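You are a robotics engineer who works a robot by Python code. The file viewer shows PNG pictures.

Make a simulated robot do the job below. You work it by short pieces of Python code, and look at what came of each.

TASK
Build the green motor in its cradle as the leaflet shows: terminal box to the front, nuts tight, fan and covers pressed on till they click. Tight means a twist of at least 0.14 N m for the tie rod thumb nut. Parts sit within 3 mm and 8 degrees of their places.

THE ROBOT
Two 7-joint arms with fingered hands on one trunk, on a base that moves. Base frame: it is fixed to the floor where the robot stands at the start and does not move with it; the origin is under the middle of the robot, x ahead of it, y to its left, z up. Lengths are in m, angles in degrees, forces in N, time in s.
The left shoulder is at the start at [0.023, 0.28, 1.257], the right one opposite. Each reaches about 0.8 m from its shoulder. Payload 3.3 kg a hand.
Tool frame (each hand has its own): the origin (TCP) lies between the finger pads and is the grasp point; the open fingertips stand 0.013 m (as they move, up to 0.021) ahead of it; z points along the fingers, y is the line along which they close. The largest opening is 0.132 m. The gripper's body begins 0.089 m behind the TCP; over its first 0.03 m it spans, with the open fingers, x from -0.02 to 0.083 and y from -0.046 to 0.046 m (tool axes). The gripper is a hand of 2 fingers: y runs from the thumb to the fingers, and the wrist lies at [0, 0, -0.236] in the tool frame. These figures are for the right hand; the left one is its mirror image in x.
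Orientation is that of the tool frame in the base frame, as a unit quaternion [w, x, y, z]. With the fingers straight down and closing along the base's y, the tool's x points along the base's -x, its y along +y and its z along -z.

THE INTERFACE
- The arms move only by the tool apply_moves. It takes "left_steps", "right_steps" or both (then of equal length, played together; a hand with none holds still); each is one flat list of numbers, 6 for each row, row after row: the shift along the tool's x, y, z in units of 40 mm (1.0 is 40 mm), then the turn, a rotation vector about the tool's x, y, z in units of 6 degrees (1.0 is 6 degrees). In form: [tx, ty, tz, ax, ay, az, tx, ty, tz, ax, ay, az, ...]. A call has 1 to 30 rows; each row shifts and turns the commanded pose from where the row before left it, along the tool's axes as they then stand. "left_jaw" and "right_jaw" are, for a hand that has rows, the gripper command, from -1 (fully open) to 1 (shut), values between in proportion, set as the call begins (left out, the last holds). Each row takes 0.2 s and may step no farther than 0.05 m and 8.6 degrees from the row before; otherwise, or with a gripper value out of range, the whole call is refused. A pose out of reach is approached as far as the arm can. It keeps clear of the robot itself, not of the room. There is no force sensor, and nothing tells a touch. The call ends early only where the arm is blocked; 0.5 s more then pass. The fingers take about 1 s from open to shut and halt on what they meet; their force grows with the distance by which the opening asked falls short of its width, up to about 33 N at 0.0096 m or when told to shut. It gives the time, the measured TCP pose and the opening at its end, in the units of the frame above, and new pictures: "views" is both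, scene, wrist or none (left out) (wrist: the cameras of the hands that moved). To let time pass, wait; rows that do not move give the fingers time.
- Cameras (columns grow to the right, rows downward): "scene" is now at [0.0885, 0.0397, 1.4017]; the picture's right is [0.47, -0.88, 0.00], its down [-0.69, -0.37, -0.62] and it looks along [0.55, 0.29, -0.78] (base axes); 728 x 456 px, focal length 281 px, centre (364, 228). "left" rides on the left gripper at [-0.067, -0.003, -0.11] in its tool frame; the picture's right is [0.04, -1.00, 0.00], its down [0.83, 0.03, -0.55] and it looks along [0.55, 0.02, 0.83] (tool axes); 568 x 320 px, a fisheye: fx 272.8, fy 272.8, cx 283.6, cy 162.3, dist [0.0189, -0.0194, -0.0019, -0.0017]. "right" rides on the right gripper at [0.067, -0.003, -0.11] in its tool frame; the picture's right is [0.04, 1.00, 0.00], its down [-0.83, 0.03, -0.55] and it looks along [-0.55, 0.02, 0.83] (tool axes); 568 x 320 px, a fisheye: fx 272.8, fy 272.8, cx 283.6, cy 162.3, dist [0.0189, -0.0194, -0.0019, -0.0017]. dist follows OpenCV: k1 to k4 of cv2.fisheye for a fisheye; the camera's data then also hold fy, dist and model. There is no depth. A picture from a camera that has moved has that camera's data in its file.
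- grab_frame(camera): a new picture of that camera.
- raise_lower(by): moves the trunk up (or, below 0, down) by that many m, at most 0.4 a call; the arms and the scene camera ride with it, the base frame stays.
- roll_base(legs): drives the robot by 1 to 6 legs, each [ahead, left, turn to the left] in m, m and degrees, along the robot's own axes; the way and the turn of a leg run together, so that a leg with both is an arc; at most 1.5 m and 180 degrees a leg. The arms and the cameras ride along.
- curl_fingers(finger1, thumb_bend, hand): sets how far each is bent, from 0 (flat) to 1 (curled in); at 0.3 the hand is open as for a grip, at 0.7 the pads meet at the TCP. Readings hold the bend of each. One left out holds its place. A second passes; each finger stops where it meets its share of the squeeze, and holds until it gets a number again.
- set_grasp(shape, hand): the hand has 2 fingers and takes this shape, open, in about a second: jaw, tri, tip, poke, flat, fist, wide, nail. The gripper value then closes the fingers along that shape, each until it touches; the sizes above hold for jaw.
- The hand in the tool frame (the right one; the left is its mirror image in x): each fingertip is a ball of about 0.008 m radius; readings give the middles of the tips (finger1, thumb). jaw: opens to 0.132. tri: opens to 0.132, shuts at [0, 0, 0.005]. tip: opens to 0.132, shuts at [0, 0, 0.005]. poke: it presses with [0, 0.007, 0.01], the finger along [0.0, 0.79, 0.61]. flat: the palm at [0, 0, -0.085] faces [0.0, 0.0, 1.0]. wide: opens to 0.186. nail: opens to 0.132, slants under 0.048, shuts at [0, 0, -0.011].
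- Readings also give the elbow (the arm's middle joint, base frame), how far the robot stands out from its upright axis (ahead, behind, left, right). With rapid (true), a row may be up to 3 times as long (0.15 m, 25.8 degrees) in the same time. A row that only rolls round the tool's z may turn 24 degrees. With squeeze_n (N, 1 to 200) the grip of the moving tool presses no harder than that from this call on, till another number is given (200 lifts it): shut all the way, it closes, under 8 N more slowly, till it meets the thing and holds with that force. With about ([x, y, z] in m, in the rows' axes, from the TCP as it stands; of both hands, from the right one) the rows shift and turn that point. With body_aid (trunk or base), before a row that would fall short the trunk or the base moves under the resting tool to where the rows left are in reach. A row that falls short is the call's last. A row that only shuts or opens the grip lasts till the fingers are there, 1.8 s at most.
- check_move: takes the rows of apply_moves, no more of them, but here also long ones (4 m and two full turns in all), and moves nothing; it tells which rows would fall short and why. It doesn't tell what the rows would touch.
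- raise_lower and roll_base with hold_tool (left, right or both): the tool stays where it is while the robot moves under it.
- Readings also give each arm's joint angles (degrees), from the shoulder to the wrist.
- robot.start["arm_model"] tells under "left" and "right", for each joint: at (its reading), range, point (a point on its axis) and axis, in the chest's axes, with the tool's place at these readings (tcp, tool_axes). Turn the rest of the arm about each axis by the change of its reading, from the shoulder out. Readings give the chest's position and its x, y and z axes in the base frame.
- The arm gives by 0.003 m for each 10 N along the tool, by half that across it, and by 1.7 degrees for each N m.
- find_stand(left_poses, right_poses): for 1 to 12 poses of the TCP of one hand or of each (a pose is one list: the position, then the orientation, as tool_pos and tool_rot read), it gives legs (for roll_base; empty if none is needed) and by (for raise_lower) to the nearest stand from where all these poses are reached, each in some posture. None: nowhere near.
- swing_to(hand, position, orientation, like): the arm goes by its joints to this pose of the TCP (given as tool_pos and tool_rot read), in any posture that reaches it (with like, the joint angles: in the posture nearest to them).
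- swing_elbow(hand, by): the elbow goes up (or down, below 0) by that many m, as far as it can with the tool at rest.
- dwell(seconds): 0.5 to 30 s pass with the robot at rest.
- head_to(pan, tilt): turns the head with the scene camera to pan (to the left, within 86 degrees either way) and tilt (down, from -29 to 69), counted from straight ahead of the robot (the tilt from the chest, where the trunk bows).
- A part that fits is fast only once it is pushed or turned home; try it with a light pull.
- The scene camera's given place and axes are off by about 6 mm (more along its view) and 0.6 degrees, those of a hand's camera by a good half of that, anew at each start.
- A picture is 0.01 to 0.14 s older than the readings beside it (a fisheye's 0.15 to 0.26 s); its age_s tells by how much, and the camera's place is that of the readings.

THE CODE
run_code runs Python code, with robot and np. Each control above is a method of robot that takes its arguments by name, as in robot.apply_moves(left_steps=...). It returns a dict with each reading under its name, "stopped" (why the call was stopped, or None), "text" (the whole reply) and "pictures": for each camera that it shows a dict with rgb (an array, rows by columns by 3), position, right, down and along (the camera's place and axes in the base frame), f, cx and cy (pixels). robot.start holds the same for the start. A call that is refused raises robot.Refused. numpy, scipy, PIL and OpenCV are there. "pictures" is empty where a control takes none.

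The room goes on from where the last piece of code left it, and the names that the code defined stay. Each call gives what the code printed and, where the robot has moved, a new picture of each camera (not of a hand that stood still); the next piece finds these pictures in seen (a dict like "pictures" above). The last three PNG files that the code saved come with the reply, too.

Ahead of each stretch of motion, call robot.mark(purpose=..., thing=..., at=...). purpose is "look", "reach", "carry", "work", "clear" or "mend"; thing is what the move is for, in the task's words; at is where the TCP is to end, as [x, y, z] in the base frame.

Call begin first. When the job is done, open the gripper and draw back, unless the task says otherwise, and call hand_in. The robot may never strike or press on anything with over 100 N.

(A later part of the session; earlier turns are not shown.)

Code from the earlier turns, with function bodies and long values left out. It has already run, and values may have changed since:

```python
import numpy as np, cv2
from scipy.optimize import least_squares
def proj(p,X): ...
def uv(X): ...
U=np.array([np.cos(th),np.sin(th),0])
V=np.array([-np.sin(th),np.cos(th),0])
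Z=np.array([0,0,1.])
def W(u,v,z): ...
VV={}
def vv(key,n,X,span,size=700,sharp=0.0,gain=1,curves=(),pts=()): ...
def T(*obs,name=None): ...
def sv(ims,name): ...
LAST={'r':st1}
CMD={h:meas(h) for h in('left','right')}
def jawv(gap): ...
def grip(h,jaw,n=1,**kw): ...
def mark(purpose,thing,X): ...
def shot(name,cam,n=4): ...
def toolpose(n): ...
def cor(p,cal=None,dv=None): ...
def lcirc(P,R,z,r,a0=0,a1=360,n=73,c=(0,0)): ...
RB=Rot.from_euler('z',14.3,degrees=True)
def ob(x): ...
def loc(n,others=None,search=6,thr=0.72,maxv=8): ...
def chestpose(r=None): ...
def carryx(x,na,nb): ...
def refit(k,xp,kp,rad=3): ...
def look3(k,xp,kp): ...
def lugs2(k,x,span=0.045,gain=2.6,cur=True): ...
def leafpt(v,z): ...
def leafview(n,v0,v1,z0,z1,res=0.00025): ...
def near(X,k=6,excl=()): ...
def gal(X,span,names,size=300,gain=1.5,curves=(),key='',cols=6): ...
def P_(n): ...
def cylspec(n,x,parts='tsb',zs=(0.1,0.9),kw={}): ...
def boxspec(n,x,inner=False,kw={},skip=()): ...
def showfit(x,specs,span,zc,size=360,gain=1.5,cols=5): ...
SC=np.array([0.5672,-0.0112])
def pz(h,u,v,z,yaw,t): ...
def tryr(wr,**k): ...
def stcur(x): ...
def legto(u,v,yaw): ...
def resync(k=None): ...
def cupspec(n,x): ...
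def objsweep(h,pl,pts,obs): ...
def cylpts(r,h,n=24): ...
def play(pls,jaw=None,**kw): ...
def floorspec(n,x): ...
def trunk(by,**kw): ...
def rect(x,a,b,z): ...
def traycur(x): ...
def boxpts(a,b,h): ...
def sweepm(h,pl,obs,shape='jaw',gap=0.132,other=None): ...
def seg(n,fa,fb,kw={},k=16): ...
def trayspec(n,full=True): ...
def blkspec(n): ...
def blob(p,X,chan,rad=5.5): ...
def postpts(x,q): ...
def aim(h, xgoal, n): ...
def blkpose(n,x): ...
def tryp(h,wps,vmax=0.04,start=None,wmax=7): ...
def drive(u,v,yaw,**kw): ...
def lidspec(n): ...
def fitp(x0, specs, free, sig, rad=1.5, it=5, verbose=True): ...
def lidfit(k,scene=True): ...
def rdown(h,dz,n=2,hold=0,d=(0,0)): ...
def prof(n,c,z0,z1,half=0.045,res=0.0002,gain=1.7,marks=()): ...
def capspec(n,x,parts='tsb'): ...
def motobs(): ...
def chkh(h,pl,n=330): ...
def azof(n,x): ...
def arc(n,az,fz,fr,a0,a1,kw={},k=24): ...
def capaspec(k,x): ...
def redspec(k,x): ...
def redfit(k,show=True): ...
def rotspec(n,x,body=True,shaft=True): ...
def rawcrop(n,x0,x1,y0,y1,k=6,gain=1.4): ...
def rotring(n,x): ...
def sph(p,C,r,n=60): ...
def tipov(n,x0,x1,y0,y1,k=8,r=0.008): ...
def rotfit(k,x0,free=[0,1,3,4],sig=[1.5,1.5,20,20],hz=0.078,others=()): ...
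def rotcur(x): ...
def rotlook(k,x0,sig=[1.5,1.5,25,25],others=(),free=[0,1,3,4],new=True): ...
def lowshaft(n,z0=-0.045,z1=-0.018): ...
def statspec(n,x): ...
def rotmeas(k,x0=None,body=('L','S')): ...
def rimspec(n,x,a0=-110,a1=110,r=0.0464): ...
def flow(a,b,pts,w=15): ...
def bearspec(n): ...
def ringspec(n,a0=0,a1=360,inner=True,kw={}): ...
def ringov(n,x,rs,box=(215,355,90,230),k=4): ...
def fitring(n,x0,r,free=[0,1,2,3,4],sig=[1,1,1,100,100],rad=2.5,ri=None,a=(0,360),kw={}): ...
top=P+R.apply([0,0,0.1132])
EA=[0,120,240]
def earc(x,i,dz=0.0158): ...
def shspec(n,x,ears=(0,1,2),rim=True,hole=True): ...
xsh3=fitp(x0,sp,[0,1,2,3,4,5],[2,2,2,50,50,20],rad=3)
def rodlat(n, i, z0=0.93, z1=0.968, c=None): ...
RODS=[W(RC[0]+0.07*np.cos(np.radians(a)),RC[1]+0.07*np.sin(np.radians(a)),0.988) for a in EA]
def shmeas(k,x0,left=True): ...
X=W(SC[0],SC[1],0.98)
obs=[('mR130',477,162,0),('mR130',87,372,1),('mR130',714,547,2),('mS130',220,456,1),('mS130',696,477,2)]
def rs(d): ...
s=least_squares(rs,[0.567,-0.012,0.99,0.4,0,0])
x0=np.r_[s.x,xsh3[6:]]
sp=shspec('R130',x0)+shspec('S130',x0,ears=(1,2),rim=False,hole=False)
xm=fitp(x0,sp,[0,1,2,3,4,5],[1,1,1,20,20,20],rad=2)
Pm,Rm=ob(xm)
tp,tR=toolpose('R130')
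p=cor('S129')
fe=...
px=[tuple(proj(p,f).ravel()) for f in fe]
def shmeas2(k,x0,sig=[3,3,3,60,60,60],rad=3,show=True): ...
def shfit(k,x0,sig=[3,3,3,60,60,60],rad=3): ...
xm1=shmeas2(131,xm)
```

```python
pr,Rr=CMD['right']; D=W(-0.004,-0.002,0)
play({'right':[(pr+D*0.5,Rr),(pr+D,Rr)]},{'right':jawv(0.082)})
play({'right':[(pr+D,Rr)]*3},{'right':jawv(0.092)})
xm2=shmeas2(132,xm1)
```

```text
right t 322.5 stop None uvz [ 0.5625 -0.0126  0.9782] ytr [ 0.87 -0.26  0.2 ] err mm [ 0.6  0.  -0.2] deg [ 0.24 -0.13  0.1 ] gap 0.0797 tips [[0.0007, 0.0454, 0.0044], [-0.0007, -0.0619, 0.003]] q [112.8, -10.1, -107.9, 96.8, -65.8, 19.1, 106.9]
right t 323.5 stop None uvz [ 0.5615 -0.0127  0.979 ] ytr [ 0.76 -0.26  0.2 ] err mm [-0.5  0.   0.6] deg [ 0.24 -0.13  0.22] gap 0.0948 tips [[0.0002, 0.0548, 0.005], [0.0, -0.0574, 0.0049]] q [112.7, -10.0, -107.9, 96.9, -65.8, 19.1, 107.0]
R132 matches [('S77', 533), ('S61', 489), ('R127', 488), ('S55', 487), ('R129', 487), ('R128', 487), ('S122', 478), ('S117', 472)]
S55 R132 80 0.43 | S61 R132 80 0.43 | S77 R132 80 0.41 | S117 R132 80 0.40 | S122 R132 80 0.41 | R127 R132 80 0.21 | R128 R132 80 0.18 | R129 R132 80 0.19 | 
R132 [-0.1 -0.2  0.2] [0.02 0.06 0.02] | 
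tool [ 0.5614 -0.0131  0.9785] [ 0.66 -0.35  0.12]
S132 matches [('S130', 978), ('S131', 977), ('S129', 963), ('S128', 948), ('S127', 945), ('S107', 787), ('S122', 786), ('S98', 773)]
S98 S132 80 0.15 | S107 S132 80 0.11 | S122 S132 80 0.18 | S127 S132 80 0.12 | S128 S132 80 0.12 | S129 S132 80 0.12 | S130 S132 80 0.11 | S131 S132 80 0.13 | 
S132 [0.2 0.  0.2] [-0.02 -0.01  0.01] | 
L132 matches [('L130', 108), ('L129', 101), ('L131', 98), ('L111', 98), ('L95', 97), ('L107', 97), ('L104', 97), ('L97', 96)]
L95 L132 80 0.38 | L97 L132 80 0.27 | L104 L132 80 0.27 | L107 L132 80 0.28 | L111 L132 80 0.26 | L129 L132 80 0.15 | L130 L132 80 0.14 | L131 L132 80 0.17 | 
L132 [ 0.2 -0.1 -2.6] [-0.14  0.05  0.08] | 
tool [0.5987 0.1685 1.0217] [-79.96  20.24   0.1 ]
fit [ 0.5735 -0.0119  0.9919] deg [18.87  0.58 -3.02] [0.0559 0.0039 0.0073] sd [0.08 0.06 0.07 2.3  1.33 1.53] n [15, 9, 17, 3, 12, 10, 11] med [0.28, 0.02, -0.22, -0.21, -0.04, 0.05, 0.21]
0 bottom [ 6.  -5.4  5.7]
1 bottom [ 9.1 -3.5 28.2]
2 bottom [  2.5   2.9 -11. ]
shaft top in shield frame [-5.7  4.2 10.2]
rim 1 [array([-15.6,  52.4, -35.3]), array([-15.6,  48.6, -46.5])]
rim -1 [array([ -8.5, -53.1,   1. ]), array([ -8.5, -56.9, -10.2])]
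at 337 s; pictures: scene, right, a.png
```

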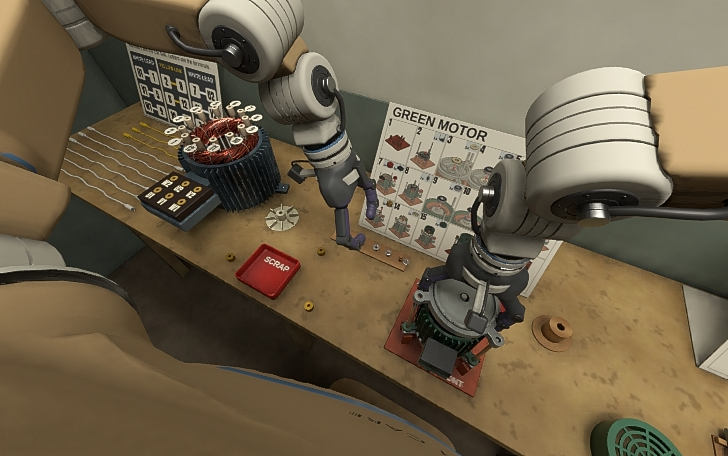

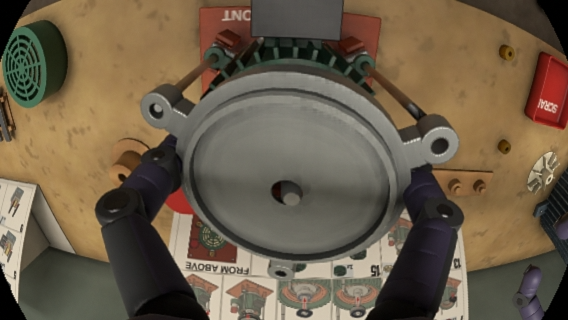

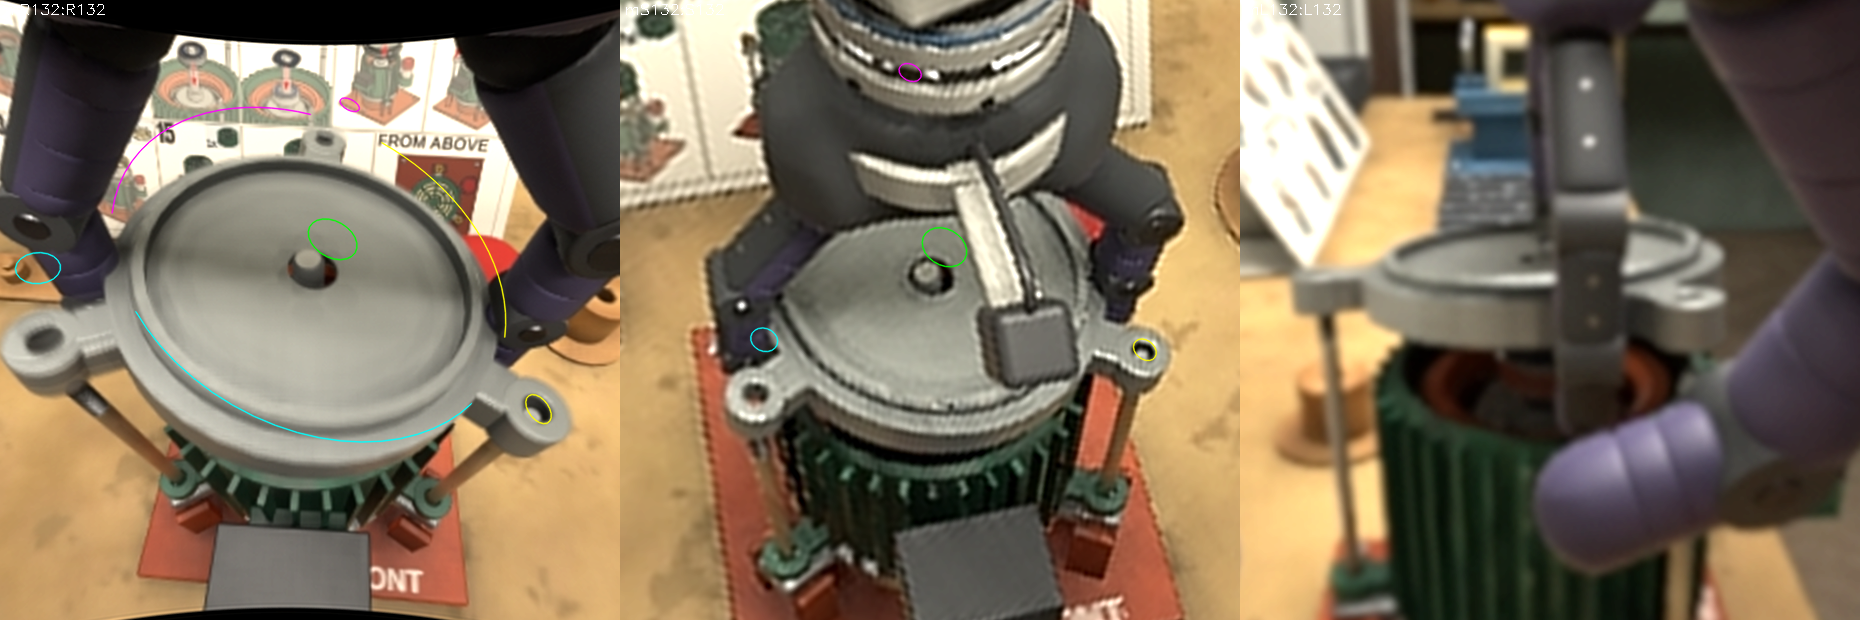

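```python
x0=xm1.copy(); x0[:6]=[0.5675,-0.0112,0.983,np.radians(8),0,0]
n='R133'; shot(n,'right',6); loc(n); shot('S133','scene',6); loc('S133'); shot('L133','left',8); loc('L133')
def shinit(n,x0):
    p=cor(n); best=None
    g=cv2.cvtColor(p['rgb'],cv2.COLOR_RGB2GRAY).astype(np.float32); gx=cv2.Sobel(g,cv2.CV_32F,1,0); gy=cv2.Sobel(g,cv2.CV_32F,0,1); m=cv2.GaussianBlur(np.hypot(gx,gy)**0.5,(0,0),1.0)
    sp=shspec(n,x0)
    def sc(d):
        x=x0.copy(); x[:6]+=d*np.array([1e-3]*3+[0.01745]*3); q_=np.vstack([proj(p,s[1](x)) for s in sp]).astype(np.float32)
        return -cv2.remap(m,q_[:,0][None],q_[:,1][None],cv2.INTER_LINEAR).mean()
    from scipy.optimize import differential_evolution
    r=differential_evolution(sc,[(-5,5),(-5,5),(-8,8),(-7,7),(-7,7),(-4,4)],seed=0,maxiter=60,popsize=12,tol=1e-4,polish=False)
    x=x0.copy(); x[:6]+=r.x*np.array([1e-3]*3+[0.01745]*3); return x
x0=shinit('R133',x0); xm2=shfit(133,x0,rad=2)
print(robot.grab_frame(camera='right')['text'][:100])
```

```text
R133 matches [('R132', 543), ('S77', 522), ('S55', 478), ('R129', 476), ('R128', 475), ('R127', 474), ('S61', 473), ('S117', 468)]
S55 R133 80 0.36 | S61 R133 80 0.37 | S77 R133 80 0.34 | S117 R133 80 0.34 | R127 R133 80 0.17 | R128 R133 80 0.20 | R129 R133 80 0.18 | R132 R133 80 0.12 | 
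R133 [-0.4 -0.2  0.4] [ 0.03 -0.08  0.09] | 
tool [ 0.5613 -0.013   0.9786] [ 0.53 -0.35  0.16]
S133 matches [('S130', 979), ('S131', 977), ('S132', 966), ('S129', 957), ('S128', 941), ('S127', 941), ('S107', 784), ('S122', 783)]
S107 S133 80 0.13 | S122 S133 80 0.16 | S127 S133 80 0.10 | S128 S133 80 0.12 | S129 S133 80 0.11 | S130 S133 80 0.11 | S131 S133 80 0.15 | S132 S133 80 0.06 | 
S133 [0.1 0.1 0.2] [-0.02 -0.01  0.02] | 
L133 matches [('L132', 106), ('L130', 104), ('L129', 100), ('L95', 98), ('L131', 98), ('L127', 98), ('L107', 98), ('L111', 97)]
L95 L133 80 0.38 | L107 L133 80 0.30 | L111 L133 80 0.26 | L127 L133 80 0.17 | L129 L133 80 0.14 | L130 L133 80 0.14 | L131 L133 80 0.16 | L132 L133 80 0.06 | 
L133 [ 0.3 -0.1 -2.5] [-0.15  0.05  0.07] | 
tool [0.5987 0.1685 1.0216] [-79.96  20.25   0.09]
fit [ 0.5696 -0.0093  0.9811] deg [ 9.11  2.22 -0.26] [0.0559 0.0039 0.0073] sd [0.06 0.04 0.06 1.97 1.19 1.3 ] n [20, 20, 19, 23, 18, 20, 16] med [-0.43, 0.04, -0.13, 0.19, 0.01, 0.05, 0.06]
0 bottom [ 2.2  1.2 -5.7]
1 bottom [2.4 0.8 8. ]
2 bottom [  1.5   2.  -11.2]
shaft top in shield frame [-2.3  1.8 21.9]
rim 1 [array([ -9.3,  58.2, -15.5]), array([ -9.7,  56.3, -27.1])]
rim -1 [array([ -7.5, -52.1,   2.5]), array([ -7.9, -54. ,  -9.1])]
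taken
at 356 s; pictures: a.png
```

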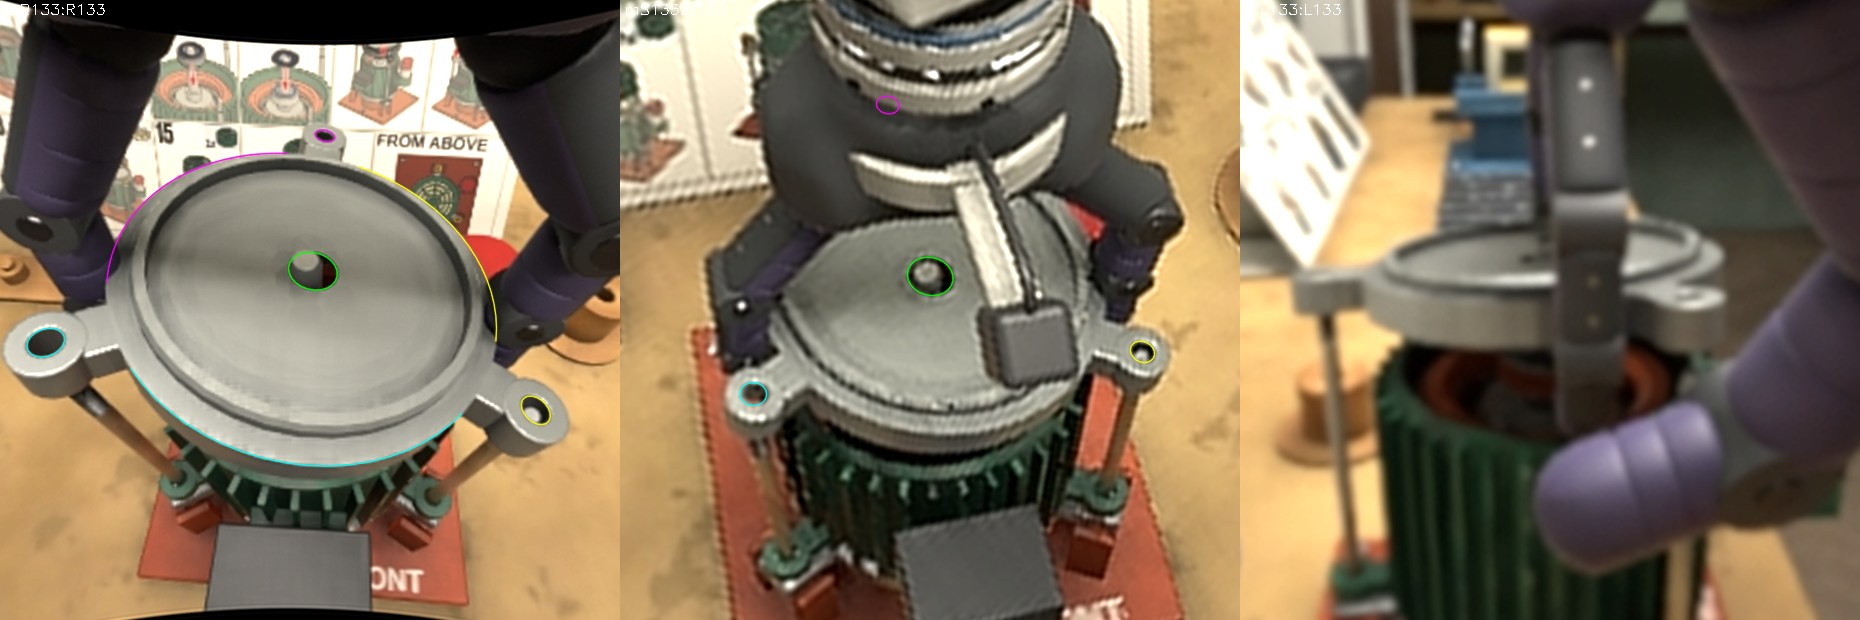

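```python
for n in ['R129','R133','S129','S133','L129','L133']:
    o=[]
    for i in range(3):
        for zz in ((0.89,0.92),(0.935,0.965)):
            try:
                x,l=rodlat(n,i,*zz); o.append('%5.2f r%.1f'%(x[0],x[1]))
            except Exception as e: o.append('   --   ')
        o.append('az%4.0f |'%np.degrees(np.arctan2(l[1],l[0])))
    print(n,' '.join(o))
def ortho(n,u0,u1,v0,v1,z,res=0.0003):
    us=np.arange(u1,u0,-res); vs=np.arange(v1,v0,-res); vv_,uu=np.meshgrid(vs,us); Xo=uu[...,None]*U+vv_[...,None]*V+z*Z
    m=proj(cor(n),Xo.reshape(-1,3)).reshape(Xo.shape[:2]+(2,)).astype(np.float32); return cv2.remap(cor(n)['rgb'],m[...,0],m[...,1],cv2.INTER_CUBIC)
a_=ortho('S129',0.47,0.67,-0.12,0.10,0.826); b_=ortho('S133',0.47,0.67,-0.12,0.10,0.826)
c_=ortho('R129',0.47,0.67,-0.12,0.10,0.826); d_=ortho('R133',0.47,0.67,-0.12,0.10,0.826)
mix=lambda a,b: np.dstack([cv2.cvtColor(a,cv2.COLOR_RGB2GRAY),cv2.cvtColor(b,cv2.COLOR_RGB2GRAY),cv2.cvtColor(b,cv2.COLOR_RGB2GRAY)])
sv([np.clip(mix(a_,b_)*1.5,0,255).astype(np.uint8),np.clip(mix(c_,d_)*1.5,0,255).astype(np.uint8)],'a.png')
```

```text
R129 -0.55 r2.3  0.00 r2.6 az  91 | -0.22 r2.7 -0.28 r2.8 az 150 |  0.20 r2.8  0.25 r2.9 az  32 |
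R133  0.31 r2.0  0.00 r2.6 az  92 | -0.24 r2.7 -0.17 r2.8 az 148 |  1.02 r2.9  1.14 r2.9 az  37 |
S129  1.23 r3.3  2.42 r3.6 az  81 |  0.47 r3.1 -1.32 r4.1 az  94 |  0.31 r2.8  0.22 r2.9 az  60 |
S133  1.40 r2.5  1.54 r2.3 az  81 |  0.19 r2.4 -2.73 r2.2 az  94 |  1.07 r2.8  0.98 r2.8 az  60 |
L129 -0.02 r2.2  0.80 r3.0 az  11 |  0.34 r3.2  0.05 r3.6 az -13 |  0.74 r2.5  2.29 r3.5 az  -9 |
L133  0.46 r2.2  0.42 r2.4 az  11 |  0.47 r3.2 -0.66 r3.0 az -13 | -0.48 r3.5 -1.55 r2.2 az  -9 |
at 356 s; pictures: a.png
```

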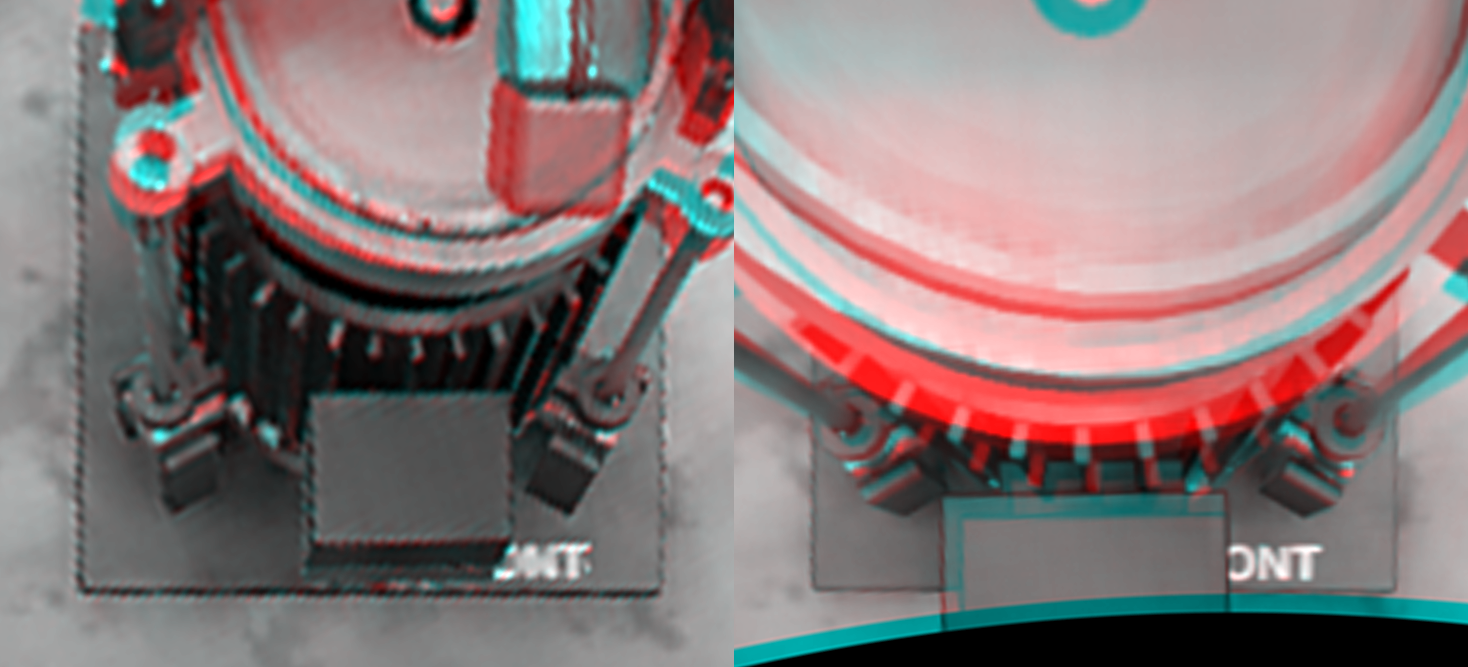

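```python
for gp_ in (0.100,0.106,0.113): grip('right',jawv(gp_),1)
RC=np.array([0.5681,-0.0106]); RODS=[W(RC[0]+0.07*np.cos(np.radians(a)),RC[1]+0.07*np.sin(np.radians(a)),0.988) for a in EA]
def shnew(k,x0,left=True):
    n='R%d'%k; shot(n,'right',6); loc(n); shot('S%d'%k,'scene',6); loc('S%d'%k); shot('L%d'%k,'left',8); loc('L%d'%k)
    return shfit(k,shinit(n,x0),rad=2)
x0=xm2.copy(); x0[:6]=[0.568,-0.0106,0.975,np.radians(4),0,0]
xm3=shnew(134,x0)
```

```text
right t 360.4 stop None uvz [ 0.5631 -0.0131  0.979 ] ytr [ 0.76 -0.24  0.08] err mm [ 1.2 -0.4  0.6] deg [ 0.13 -0.14  0.22] gap 0.0995 tips [[0.0, 0.0601, 0.0051], [-0.0003, -0.0602, 0.0041]] q [112.7, -10.0, -107.9, 96.9, -65.8, 19.0, 106.9]
right t 361.1 stop None uvz [ 0.5632 -0.0129  0.9795] ytr [ 0.99 -0.26  0.2 ] err mm [ 1.2 -0.2  1.1] deg [ 0.24 -0.13 -0.01] gap 0.1046 tips [[0.0001, 0.0622, 0.0047], [0.0003, -0.0619, 0.0047]] q [112.8, -10.0, -107.9, 96.9, -65.8, 19.1, 106.7]
right t 362.1 stop None uvz [ 0.5634 -0.0144  0.9799] ytr [ 0.99 -0.24  0.08] err mm [ 1.5 -1.7  1.5] deg [ 0.13 -0.14 -0.01] gap 0.113 tips [[-0.0001, 0.0654, 0.0048], [0.0006, -0.066, 0.0052]] q [112.8, -10.0, -107.8, 96.9, -65.8, 19.1, 106.8]
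R134 matches [('R132', 547), ('R133', 546), ('S77', 540), ('S61', 503), ('S55', 498), ('R127', 492), ('R129', 490), ('R128', 490)]
S55 R134 80 0.37 | S61 R134 80 0.30 | S77 R134 80 0.32 | R127 R134 80 0.21 | R128 R134 80 0.21 | R129 R134 80 0.20 | R132 R134 80 0.13 | R133 R134 80 0.16 | 
R134 [ 0.6 -0.3  0.4] [ 0.06 -0.05  0.05] | 
tool [ 0.5629 -0.0132  0.9793] [ 0.87 -0.26  0.12]
S134 matches [('S130', 974), ('S131', 969), ('S133', 966), ('S129', 966), ('S132', 963), ('S128', 955), ('S127', 953), ('S107', 788)]
S107 S134 80 0.10 | S127 S134 80 0.09 | S128 S134 80 0.10 | S129 S134 80 0.07 | S130 S134 80 0.15 | S131 S134 80 0.19 | S132 S134 80 0.09 | S133 S134 80 0.10 | 
S134 [0.1 0.2 0.1] [-0.01 -0.02  0.01] | 
L134 matches [('L129', 107), ('L132', 105), ('L133', 104), ('L130', 104), ('L95', 97), ('L127', 97), ('L104', 97), ('L111', 96)]
L95 L134 80 0.35 | L104 L134 80 0.28 | L111 L134 80 0.27 | L127 L134 80 0.16 | L129 L134 80 0.16 | L130 L134 80 0.14 | L132 L134 80 0.11 | L133 L134 80 0.12 | 
L134 [ 0.1 -0.4 -2.1] [-0.1   0.06  0.11] | 
tool [0.5987 0.1684 1.0215] [-79.96  20.26   0.11]
fit [ 0.5701 -0.0099  0.9653] deg [ 4.24 -7.52  0.27] [0.0559 0.0039 0.0073] sd [0.06 0.05 0.09 4.4  1.88 1.7 ] n [15, 13, 16, 11, 10, 20, 12] med [-0.14, 0.04, 0.05, -0.67, -0.2, -0.05, -0.49]
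0 bottom [ 1.1  0.4 -9.5]
1 bottom [  1.1   0.5 -18.9]
2 bottom [  2.3   0.4 -27.8]
shaft top in shield frame [ 3.   1.7 37.7]
rim 1 [array([-7. , 58.7,  5.8]), array([-5.4, 57.8, -5.8])]
rim -1 [array([ -6.5, -52.8,  14.3]), array([ -4.8, -53.7,   2.6])]
at 362 s; pictures: scene, right, a.png
```

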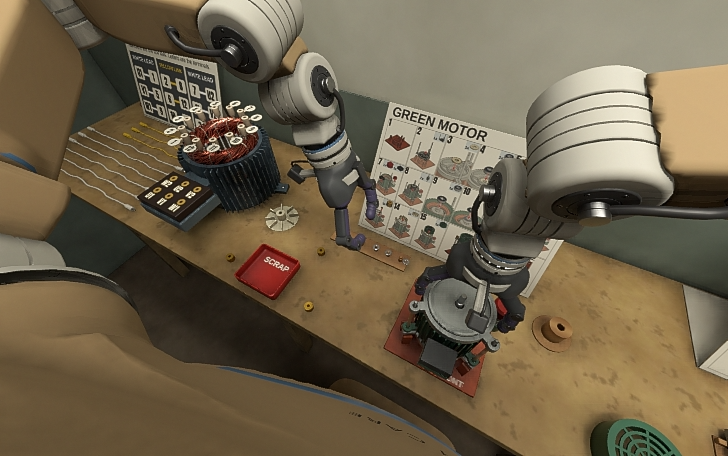

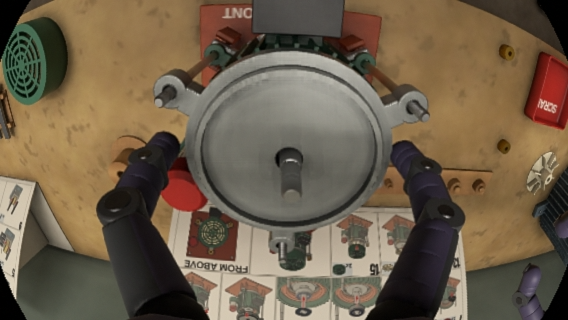

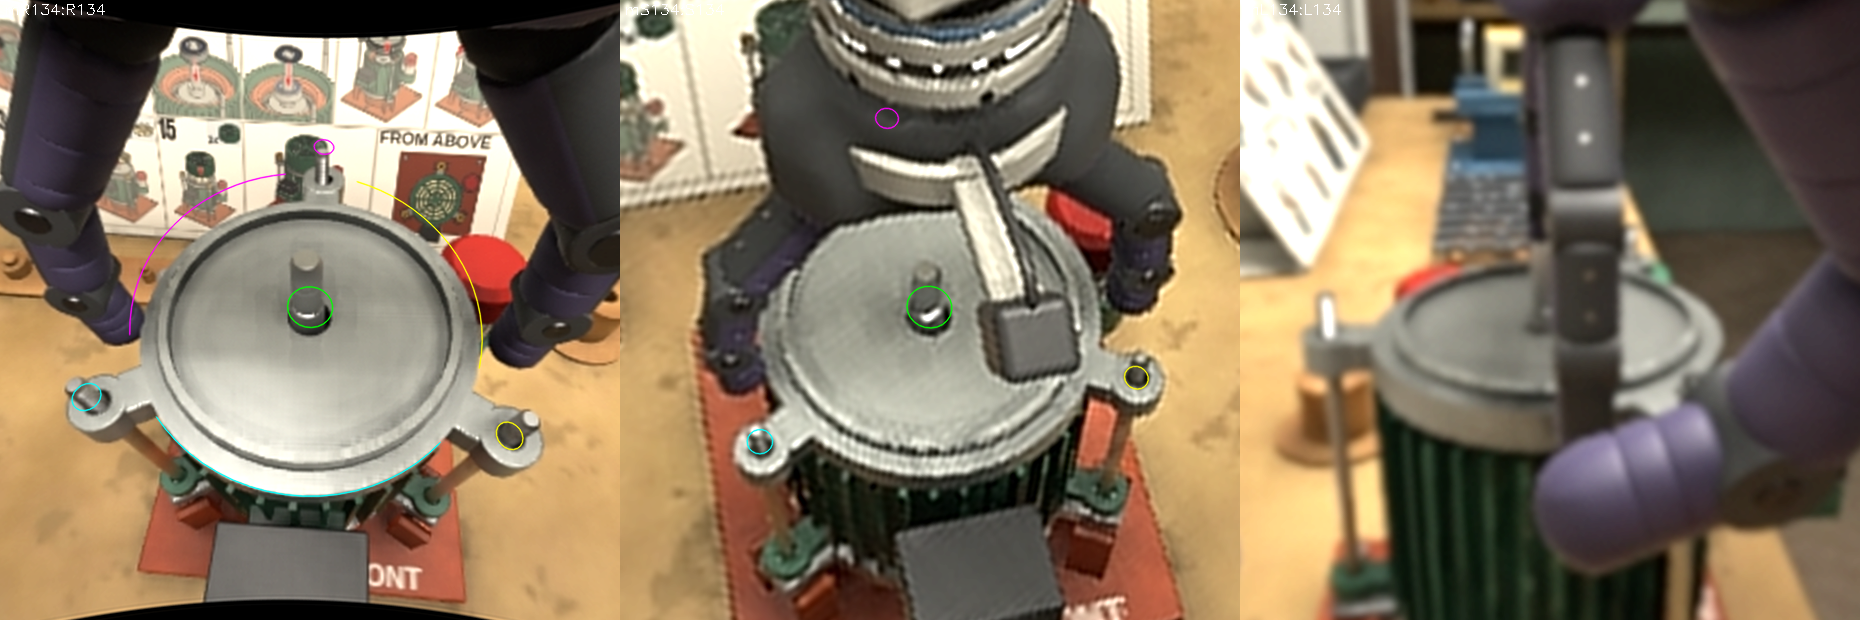

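```python
def shspec2(n,x):
    a=azof(n,x); o=[(n,lambda x,a0=a0:lcirc(*ob(x),0.0158,x[6],a0+14,a0+106,24),{}) for a0 in (0,120,240)]
    o+=[(n,lambda x,i=i:lcirc(*earc(x,i),0,0.0088,EA[i]-100,EA[i]+100,16),{}) for i in range(3)]
    o.append((n,lambda x:lcirc(*ob(x),0.0158,x[8],a-100,a+100,16),{})); return o
x0=xm3.copy(); x0[:6]=[0.568,-0.0106,0.9557,0,0,0]
sp=shspec2('R134',x0); xm4=fitp(x0,sp,[0,1,2,3,4,5],[2,2,2,30,30,20],rad=2.5,it=7)
Pm,Rm=ob(xm4); cv=[lcirc(Pm,Rm,0.0158,0.0559),lcirc(Pm,Rm,0.004,0.0559),lcirc(*earc(xm4,0),0,0.0088),lcirc(W(RC[0],RC[1],0.9597),RB,0,0.052)]
sv([showfit(xm4,sp,0.19,0.015,size=620,cols=1),gal(W(RC[0],RC[1],0.965),0.17,['L134'],size=620,gain=2,curves=cv),gal(W(RC[0],RC[1],0.965),0.17,['L134'],size=620,gain=2)],'a.png')
```

```text
fit [ 0.5686 -0.0109  0.9579] deg [-0.39 -0.08 -0.41] [0.0559 0.0039 0.0073] sd [0.07 0.04 0.09 2.77 1.67 1.26] n [24, 24, 23, 12, 12, 10, 16] med [0.03, 0.04, 0.02, 0.13, -0.13, 0.04, 0.14]
at 362 s; pictures: a.png
```

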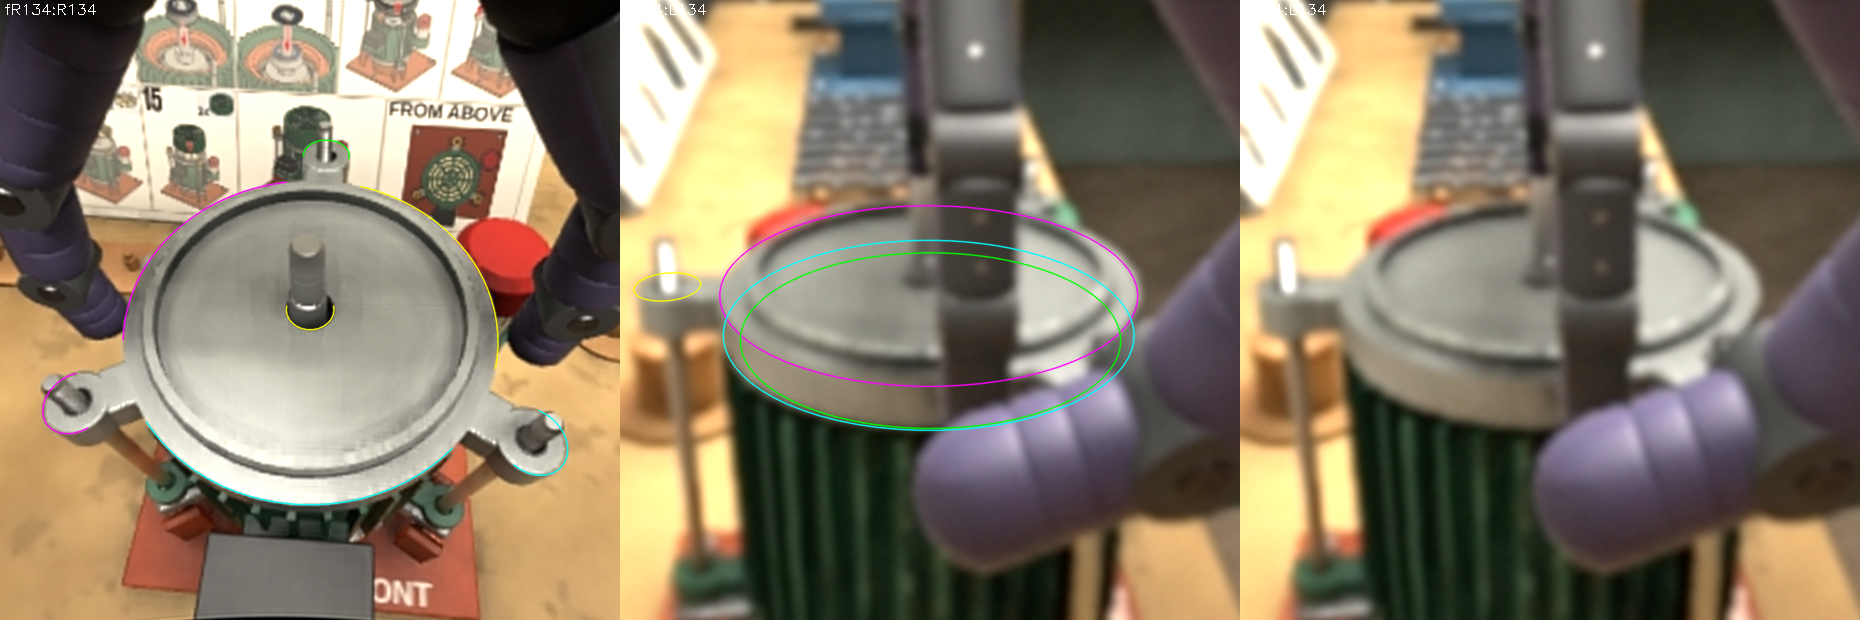

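```python
x0=np.r_[0.5672,-0.0115,0.8717,0,0,0,0.0464,0.052]
sp=[]
for n in ['L111','L104','S112','S104','R111','R107']:
    a=azof(n,x0)
    sp+=[arc(n,a,lambda x:0.088,lambda x:x[6],-70,70,{},24)]
    if n[0]!='R': sp+=[arc(n,a,lambda x:0.088,lambda x:x[6],115,245,{},24)]
xst=fitp(x0,sp,[0,1,2,6],[2,2,2,0.5],rad=1.5,it=6)
im1=showfit(xst,sp,0.14,0.088,size=300,cols=6)
x0=xm4.copy(); x0[3:5]=0
sp=[]
for n in ['L134','S134','R134']:
    a=azof(n,x0)
    if n[0]=='L': sp+=[(n,lambda x:lcirc(*ob(x),0.0158,x[6],15,92,24),{}),(n,lambda x:lcirc(*ob(x),0.0158,x[6],150,215,24),{})]
    elif n[0]=='S': sp+=[(n,lambda x:lcirc(*ob(x),0.0158,x[6],135,225,24),{}),(n,lambda x:lcirc(*ob(x),0.0158,x[6],40,105,24),{})]+[(n,lambda x,i=i:lcirc(*earc(x,i),0,0.0088,EA[i]-100,EA[i]+100,16),{}) for i in (1,2)]
    else: sp+=shspec2(n,x0)
for k in (2,6,len(sp)):
    xs_=fitp(x0,sp[:max(k,6)] if k<len(sp) else sp,[0,1,2,5],[2,2,2,10],rad=1.5,it=6)
xb_=fitp(xs_,[('L134',lambda x:lcirc(*ob(x),x[7],0.0559,35,92,24),{})],[7],[3],rad=1.5)
sv([im1],'b.png'); sv([showfit(xs_,sp,0.19,0.015,size=600,cols=3)],'a.png')
```

```text
fit [ 0.5674 -0.0115  0.873 ] deg [0. 0. 0.] [0.047 0.052] sd [0.08 0.1  0.12 0.06] n [16, 23, 17, 22, 24, 24, 24, 24, 24, 24] med [-0.38, -0.32, -0.02, -0.57, -0.03, 0.08, -0.03, 0.14, -0.02, 0.47]
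fit [ 0.5684 -0.0111  0.9578] deg [ 0.    0.   -0.29] [0.0559 0.0039 0.0073] sd [0.1  0.16 0.16 2.8 ] n [16, 23, 22, 20, 16, 15] med [0.08, 0.8, -0.05, -0.01, -0.37, -0.05]
fit [ 0.5684 -0.0111  0.9578] deg [ 0.    0.   -0.29] [0.0559 0.0039 0.0073] sd [0.1  0.16 0.16 2.8 ] n [16, 23, 22, 20, 16, 15] med [0.08, 0.8, -0.05, -0.01, -0.37, -0.05]
fit [ 0.5685 -0.0109  0.9579] deg [ 0.    0.   -0.29] [0.0559 0.0039 0.0073] sd [0.05 0.04 0.07 0.85] n [17, 20, 23, 19, 16, 15, 22, 24, 21, 10, 12, 9, 16] med [0.06, 0.57, 0.06, -0.06, -0.44, 0.1, -0.1, 0.03, 0.01, 0.11, -0.15, 0.15, 0.1]
fit [ 0.5685 -0.0109  0.9579] deg [ 0.    0.   -0.29] [0.0559 0.0037 0.0073] sd [0.16] n [23] med [-0.06]
at 362 s; pictures: b.png, a.png
```

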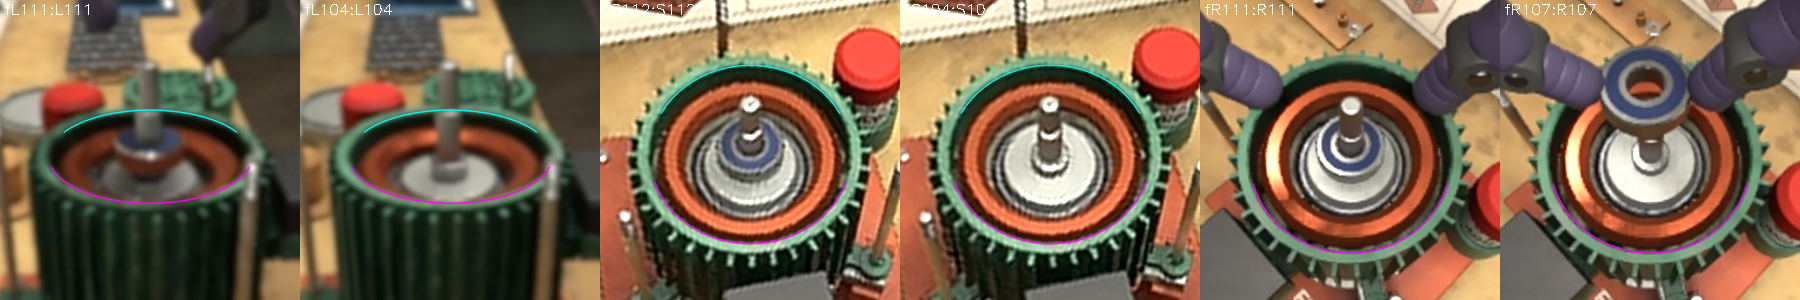

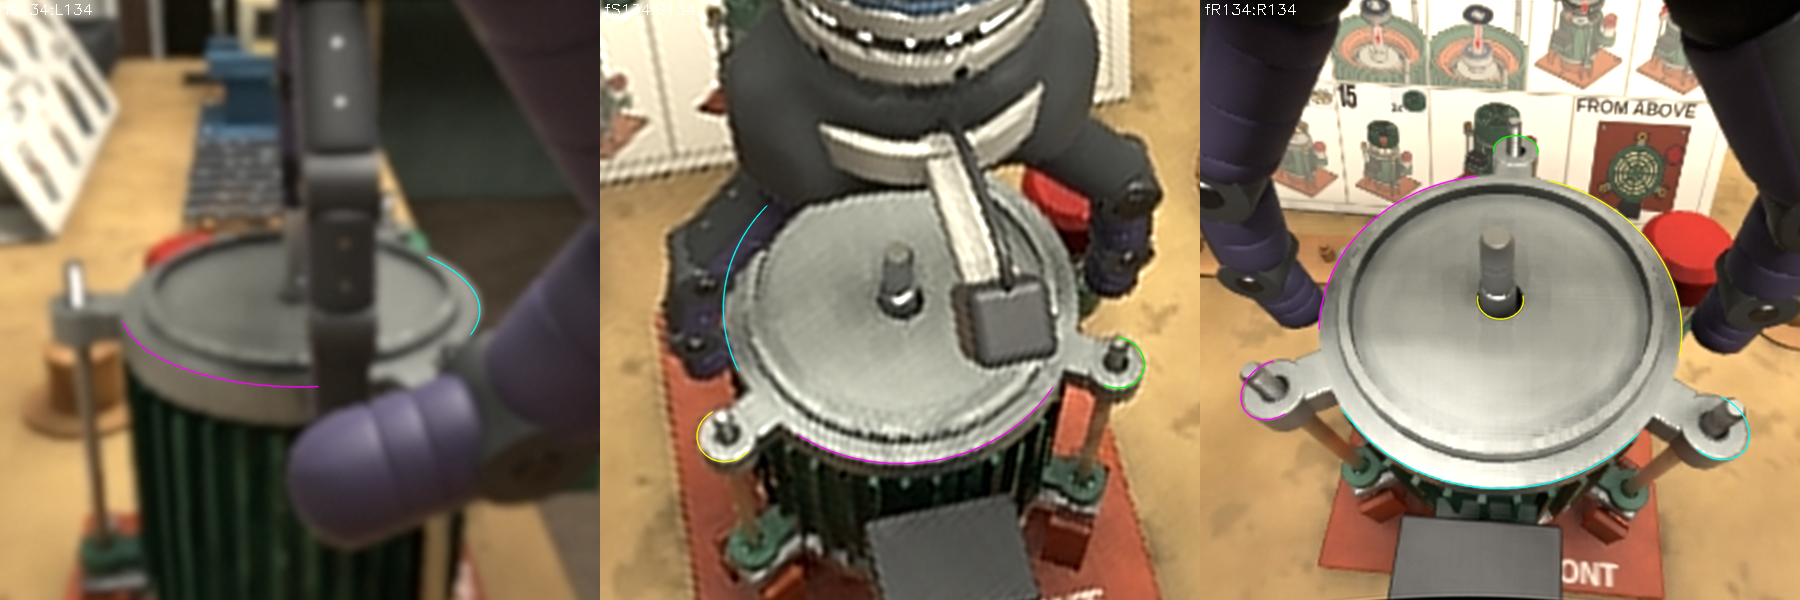

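```python
print(robot.start['arm_model']['left'] if False else [ (j.get('range')) for j in robot.start['arm_model']['left']['joints']] if 'joints' in robot.start['arm_model']['left'] else robot.start['arm_model']['left'].keys())
NUT=[(0.622,0.298),(0.498,0.25),(0.51,0.48)]
ims=[]
for u_,v_ in NUT:
    Xn=W(u_,v_,0.826); nn=[n for d,n in near(Xn,40)]
    nn=list(dict.fromkeys([n for n in nn]))
    sel=[]; 
    for n in nn:
        if all(np.linalg.norm(cor(n)['position']-cor(m)['position'])>0.025 for m in sel): sel.append(n)
    print(sel[:6]); ims.append(gal(Xn,0.05,sel[:6],size=300))
sv([np.vstack(ims)],'a.png')
```

```text
dict_keys(['at', 'range', 'point', 'axis', 'slides', 'tcp', 'tool_axes'])
['L11', 'L16', 'L12', 'L120', 'L54', 'L60']
['L54', 'L60', 'L113', 'L118', 'L120', 'L51']
['R37', 'L37', 'L71', 'R40', 'R35', 'L35']
at 362 s; pictures: a.png
```

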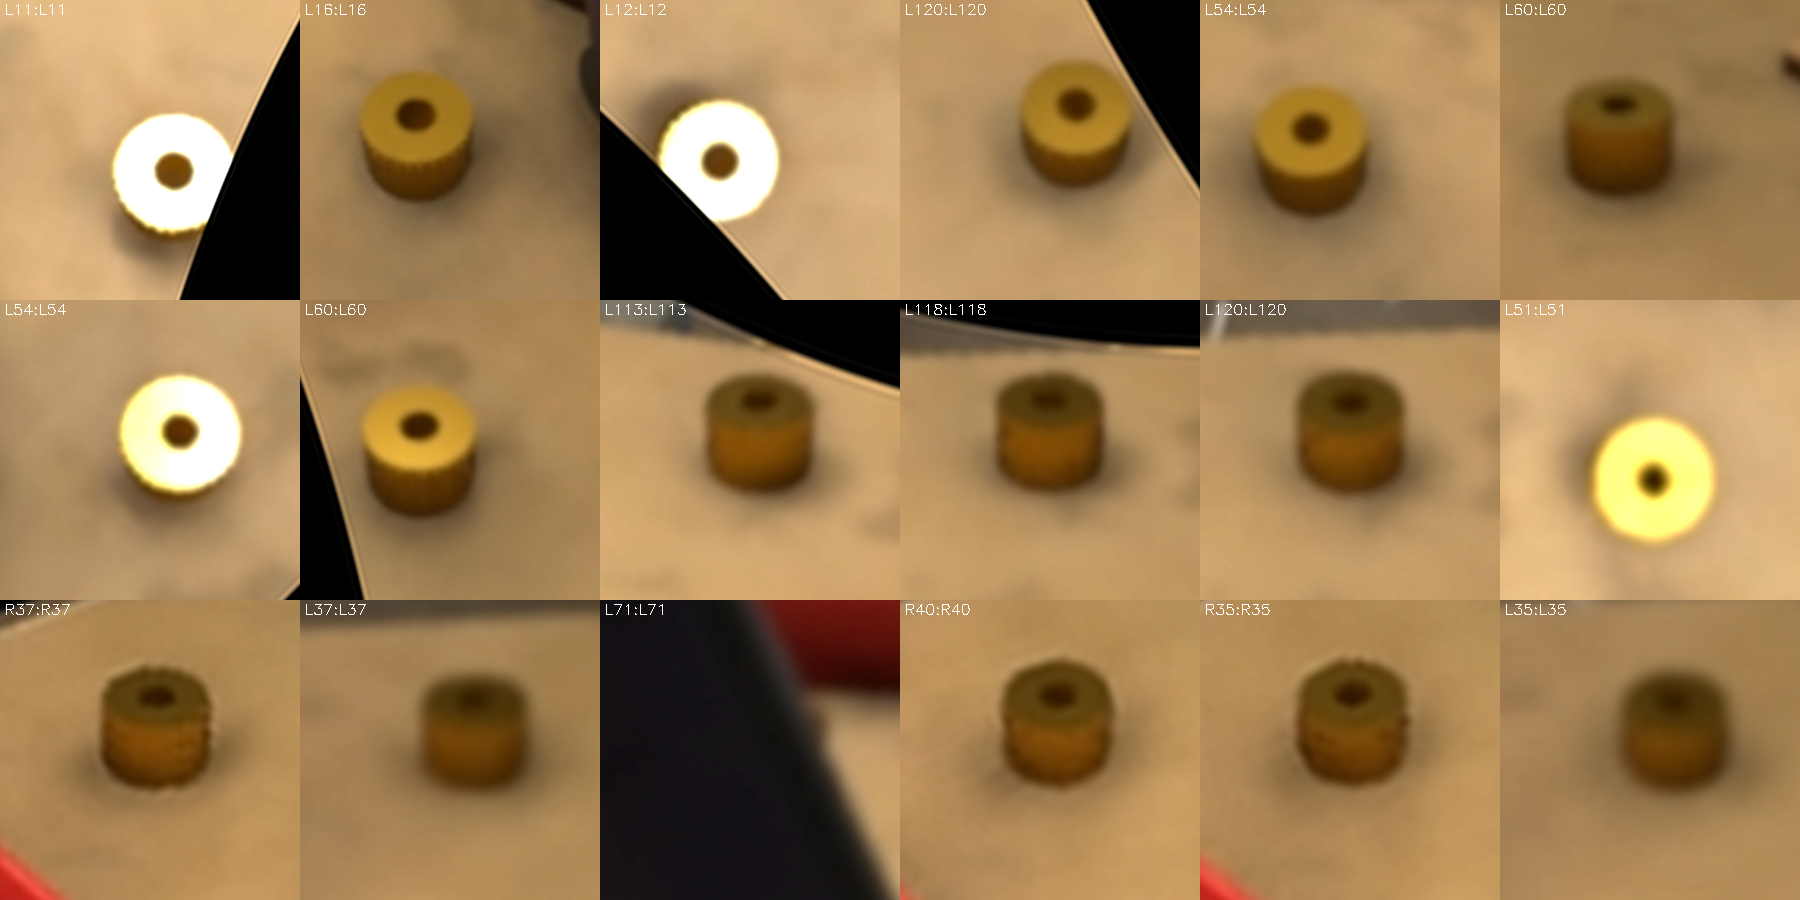

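```python
print(robot.start['arm_model']['left']['range'],robot.start['arm_model']['right']['range'])
NV=[['L16','L120','L54','L60'],['L60','L113','L118','L120'],['R37','L37','R40','R35']]
NH=[[(116,115),(176,104),(111,128),(118,104)],[(120,126),(160,100),(149,100),(151,102)],[(157,96),(174,100),(157,95),(152,93)]]
NUTX=[]; ims=[]
for (u_,v_),nv,nh in zip(NUT,NV,NH):
    Xn=W(u_,v_,0.826); gal(Xn,0.05,nv,size=300,key='n'); c,e=T(*[('n'+n,a,b) for n,(a,b) in zip(nv,nh)]); print(c,e)
    x0=np.r_[c[0],c[1],0.82,0,0,0,0.009,c[2]-0.82]
    sp=sum([cylspec(n,x0,'tnsb') for n in nv],[]); x=fitp(x0,sp,[0,1,2,6,7],[1,1,1,1,1],rad=1.5); NUTX.append(x); ims.append(showfit(x,sp,0.04,0.007,size=250,cols=4))
sv([np.vstack(ims)],'a.png')
SW=[(0.6876,0.1895,0.837),(0.6873,0.1577,0.837),(0.6904,0.1128,0.827)]; SWX=[]; ims=[]
for c in SW:
    x0=np.r_[c,0,0,0,0.008,0.0032]; nv=['L112','L116','L117','L118','L120'] if c[1]>0.15 else ['L118','L120','L117','R108','R99']
    sp=sum([ringspec(n) for n in nv],[]); x=fitp(x0,sp,[0,1,2,6],[2,2,2,1],rad=1.5); SWX.append(x); ims.append(showfit(x,sp,0.04,0,size=250,cols=5))
sv([np.vstack(ims)],'b.png')
```

```text
[[-66.0, 170.0], [-23.0, 147.0], [-147.0, 147.0], [2.0, 144.0], [-84.0, 84.0], [-115.0, 115.0], [-172.0, 172.0]] [[-66.0, 170.0], [-23.0, 147.0], [-147.0, 147.0], [2.0, 144.0], [-84.0, 84.0], [-115.0, 115.0], [-172.0, 172.0]]
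[0.621  0.3043 0.8327] [ 0.7 -0.2 -0.   0.2 -0.2 -0.1 -0.2  0.2]
fit [0.621  0.3042 0.8202] deg [0. 0. 0.] [0.0091 0.0122] sd [0.04 0.04 0.1  0.02 0.11] n [36, 30, 30, 15, 16, 29, 29, 30, 20, 14, 36, 30, 30, 15, 16, 36, 23, 30, 20, 20] med [-0.33, -0.04, 0.34, -0.12, -0.15, -0.18, 0.04, -0.08, -0.43, -0.26, 0.05, -0.22, -0.17, -0.24, 0.19, 0.06, -0.21, 0.09, -0.27, -0.08]
[0.4932 0.2503 0.8328] [-0.3  0.1  0.2 -0.1 -0.  -0.2 -0.3  0.1]
fit [0.4932 0.2503 0.8202] deg [0. 0. 0.] [0.009  0.0126] sd [0.05 0.03 0.08 0.03 0.1 ] n [36, 30, 30, 17, 12, 36, 25, 30, 20, 20, 36, 28, 30, 20, 20, 36, 28, 30, 20, 20] med [0.09, -0.09, -0.27, -0.66, 0.06, -0.31, -0.32, -0.07, -0.16, 0.07, -0.29, -0.32, 0.06, -0.16, 0.07, -0.55, 0.06, 0.31, -0.09, -0.05]
[0.506  0.4845 0.833 ] [-0.2  0.1 -0.  -0.  -0.  -0.1  0.2  0. ]
fit [0.5057 0.4847 0.8202] deg [0. 0. 0.] [0.0092 0.0123] sd [0.15 0.1  0.17 0.04 0.16] n [36, 26, 30, 20, 20, 36, 23, 30, 20, 20, 36, 25, 30, 20, 20, 36, 23, 30, 20, 20] med [-0.18, -0.19, 0.2, -0.2, 0.09, -0.33, -0.62, -0.06, 0.07, -0.08, -0.06, -0.51, -0.05, -0.13, 0.09, 0.06, 0.48, -0.06, -0.2, 0.21]
fit [0.6878 0.1902 0.8382] deg [0. 0. 0.] [0.0078 0.0032] sd [0.05 0.15 0.29 0.04] n [40, 40, 40, 40, 23] med [0.26, 0.13, -0.24, -0.0, -0.06]
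fit [0.6877 0.1581 0.8381] deg [0. 0. 0.] [0.0079 0.0032] sd [0.05 0.23 0.34 0.05] n [40, 40, 40, 40, 19] med [-0.02, -0.02, 0.06, -0.06, -0.02]
fit [0.6906 0.1129 0.8269] deg [0. 0. 0.] [0.0078 0.0032] sd [0.07 0.16 0.19 0.06] n [26, 13, 38, 39, 34] med [-0.04, -0.35, 0.1, 0.19, -0.06]
at 362 s; pictures: a.png, b.png
```

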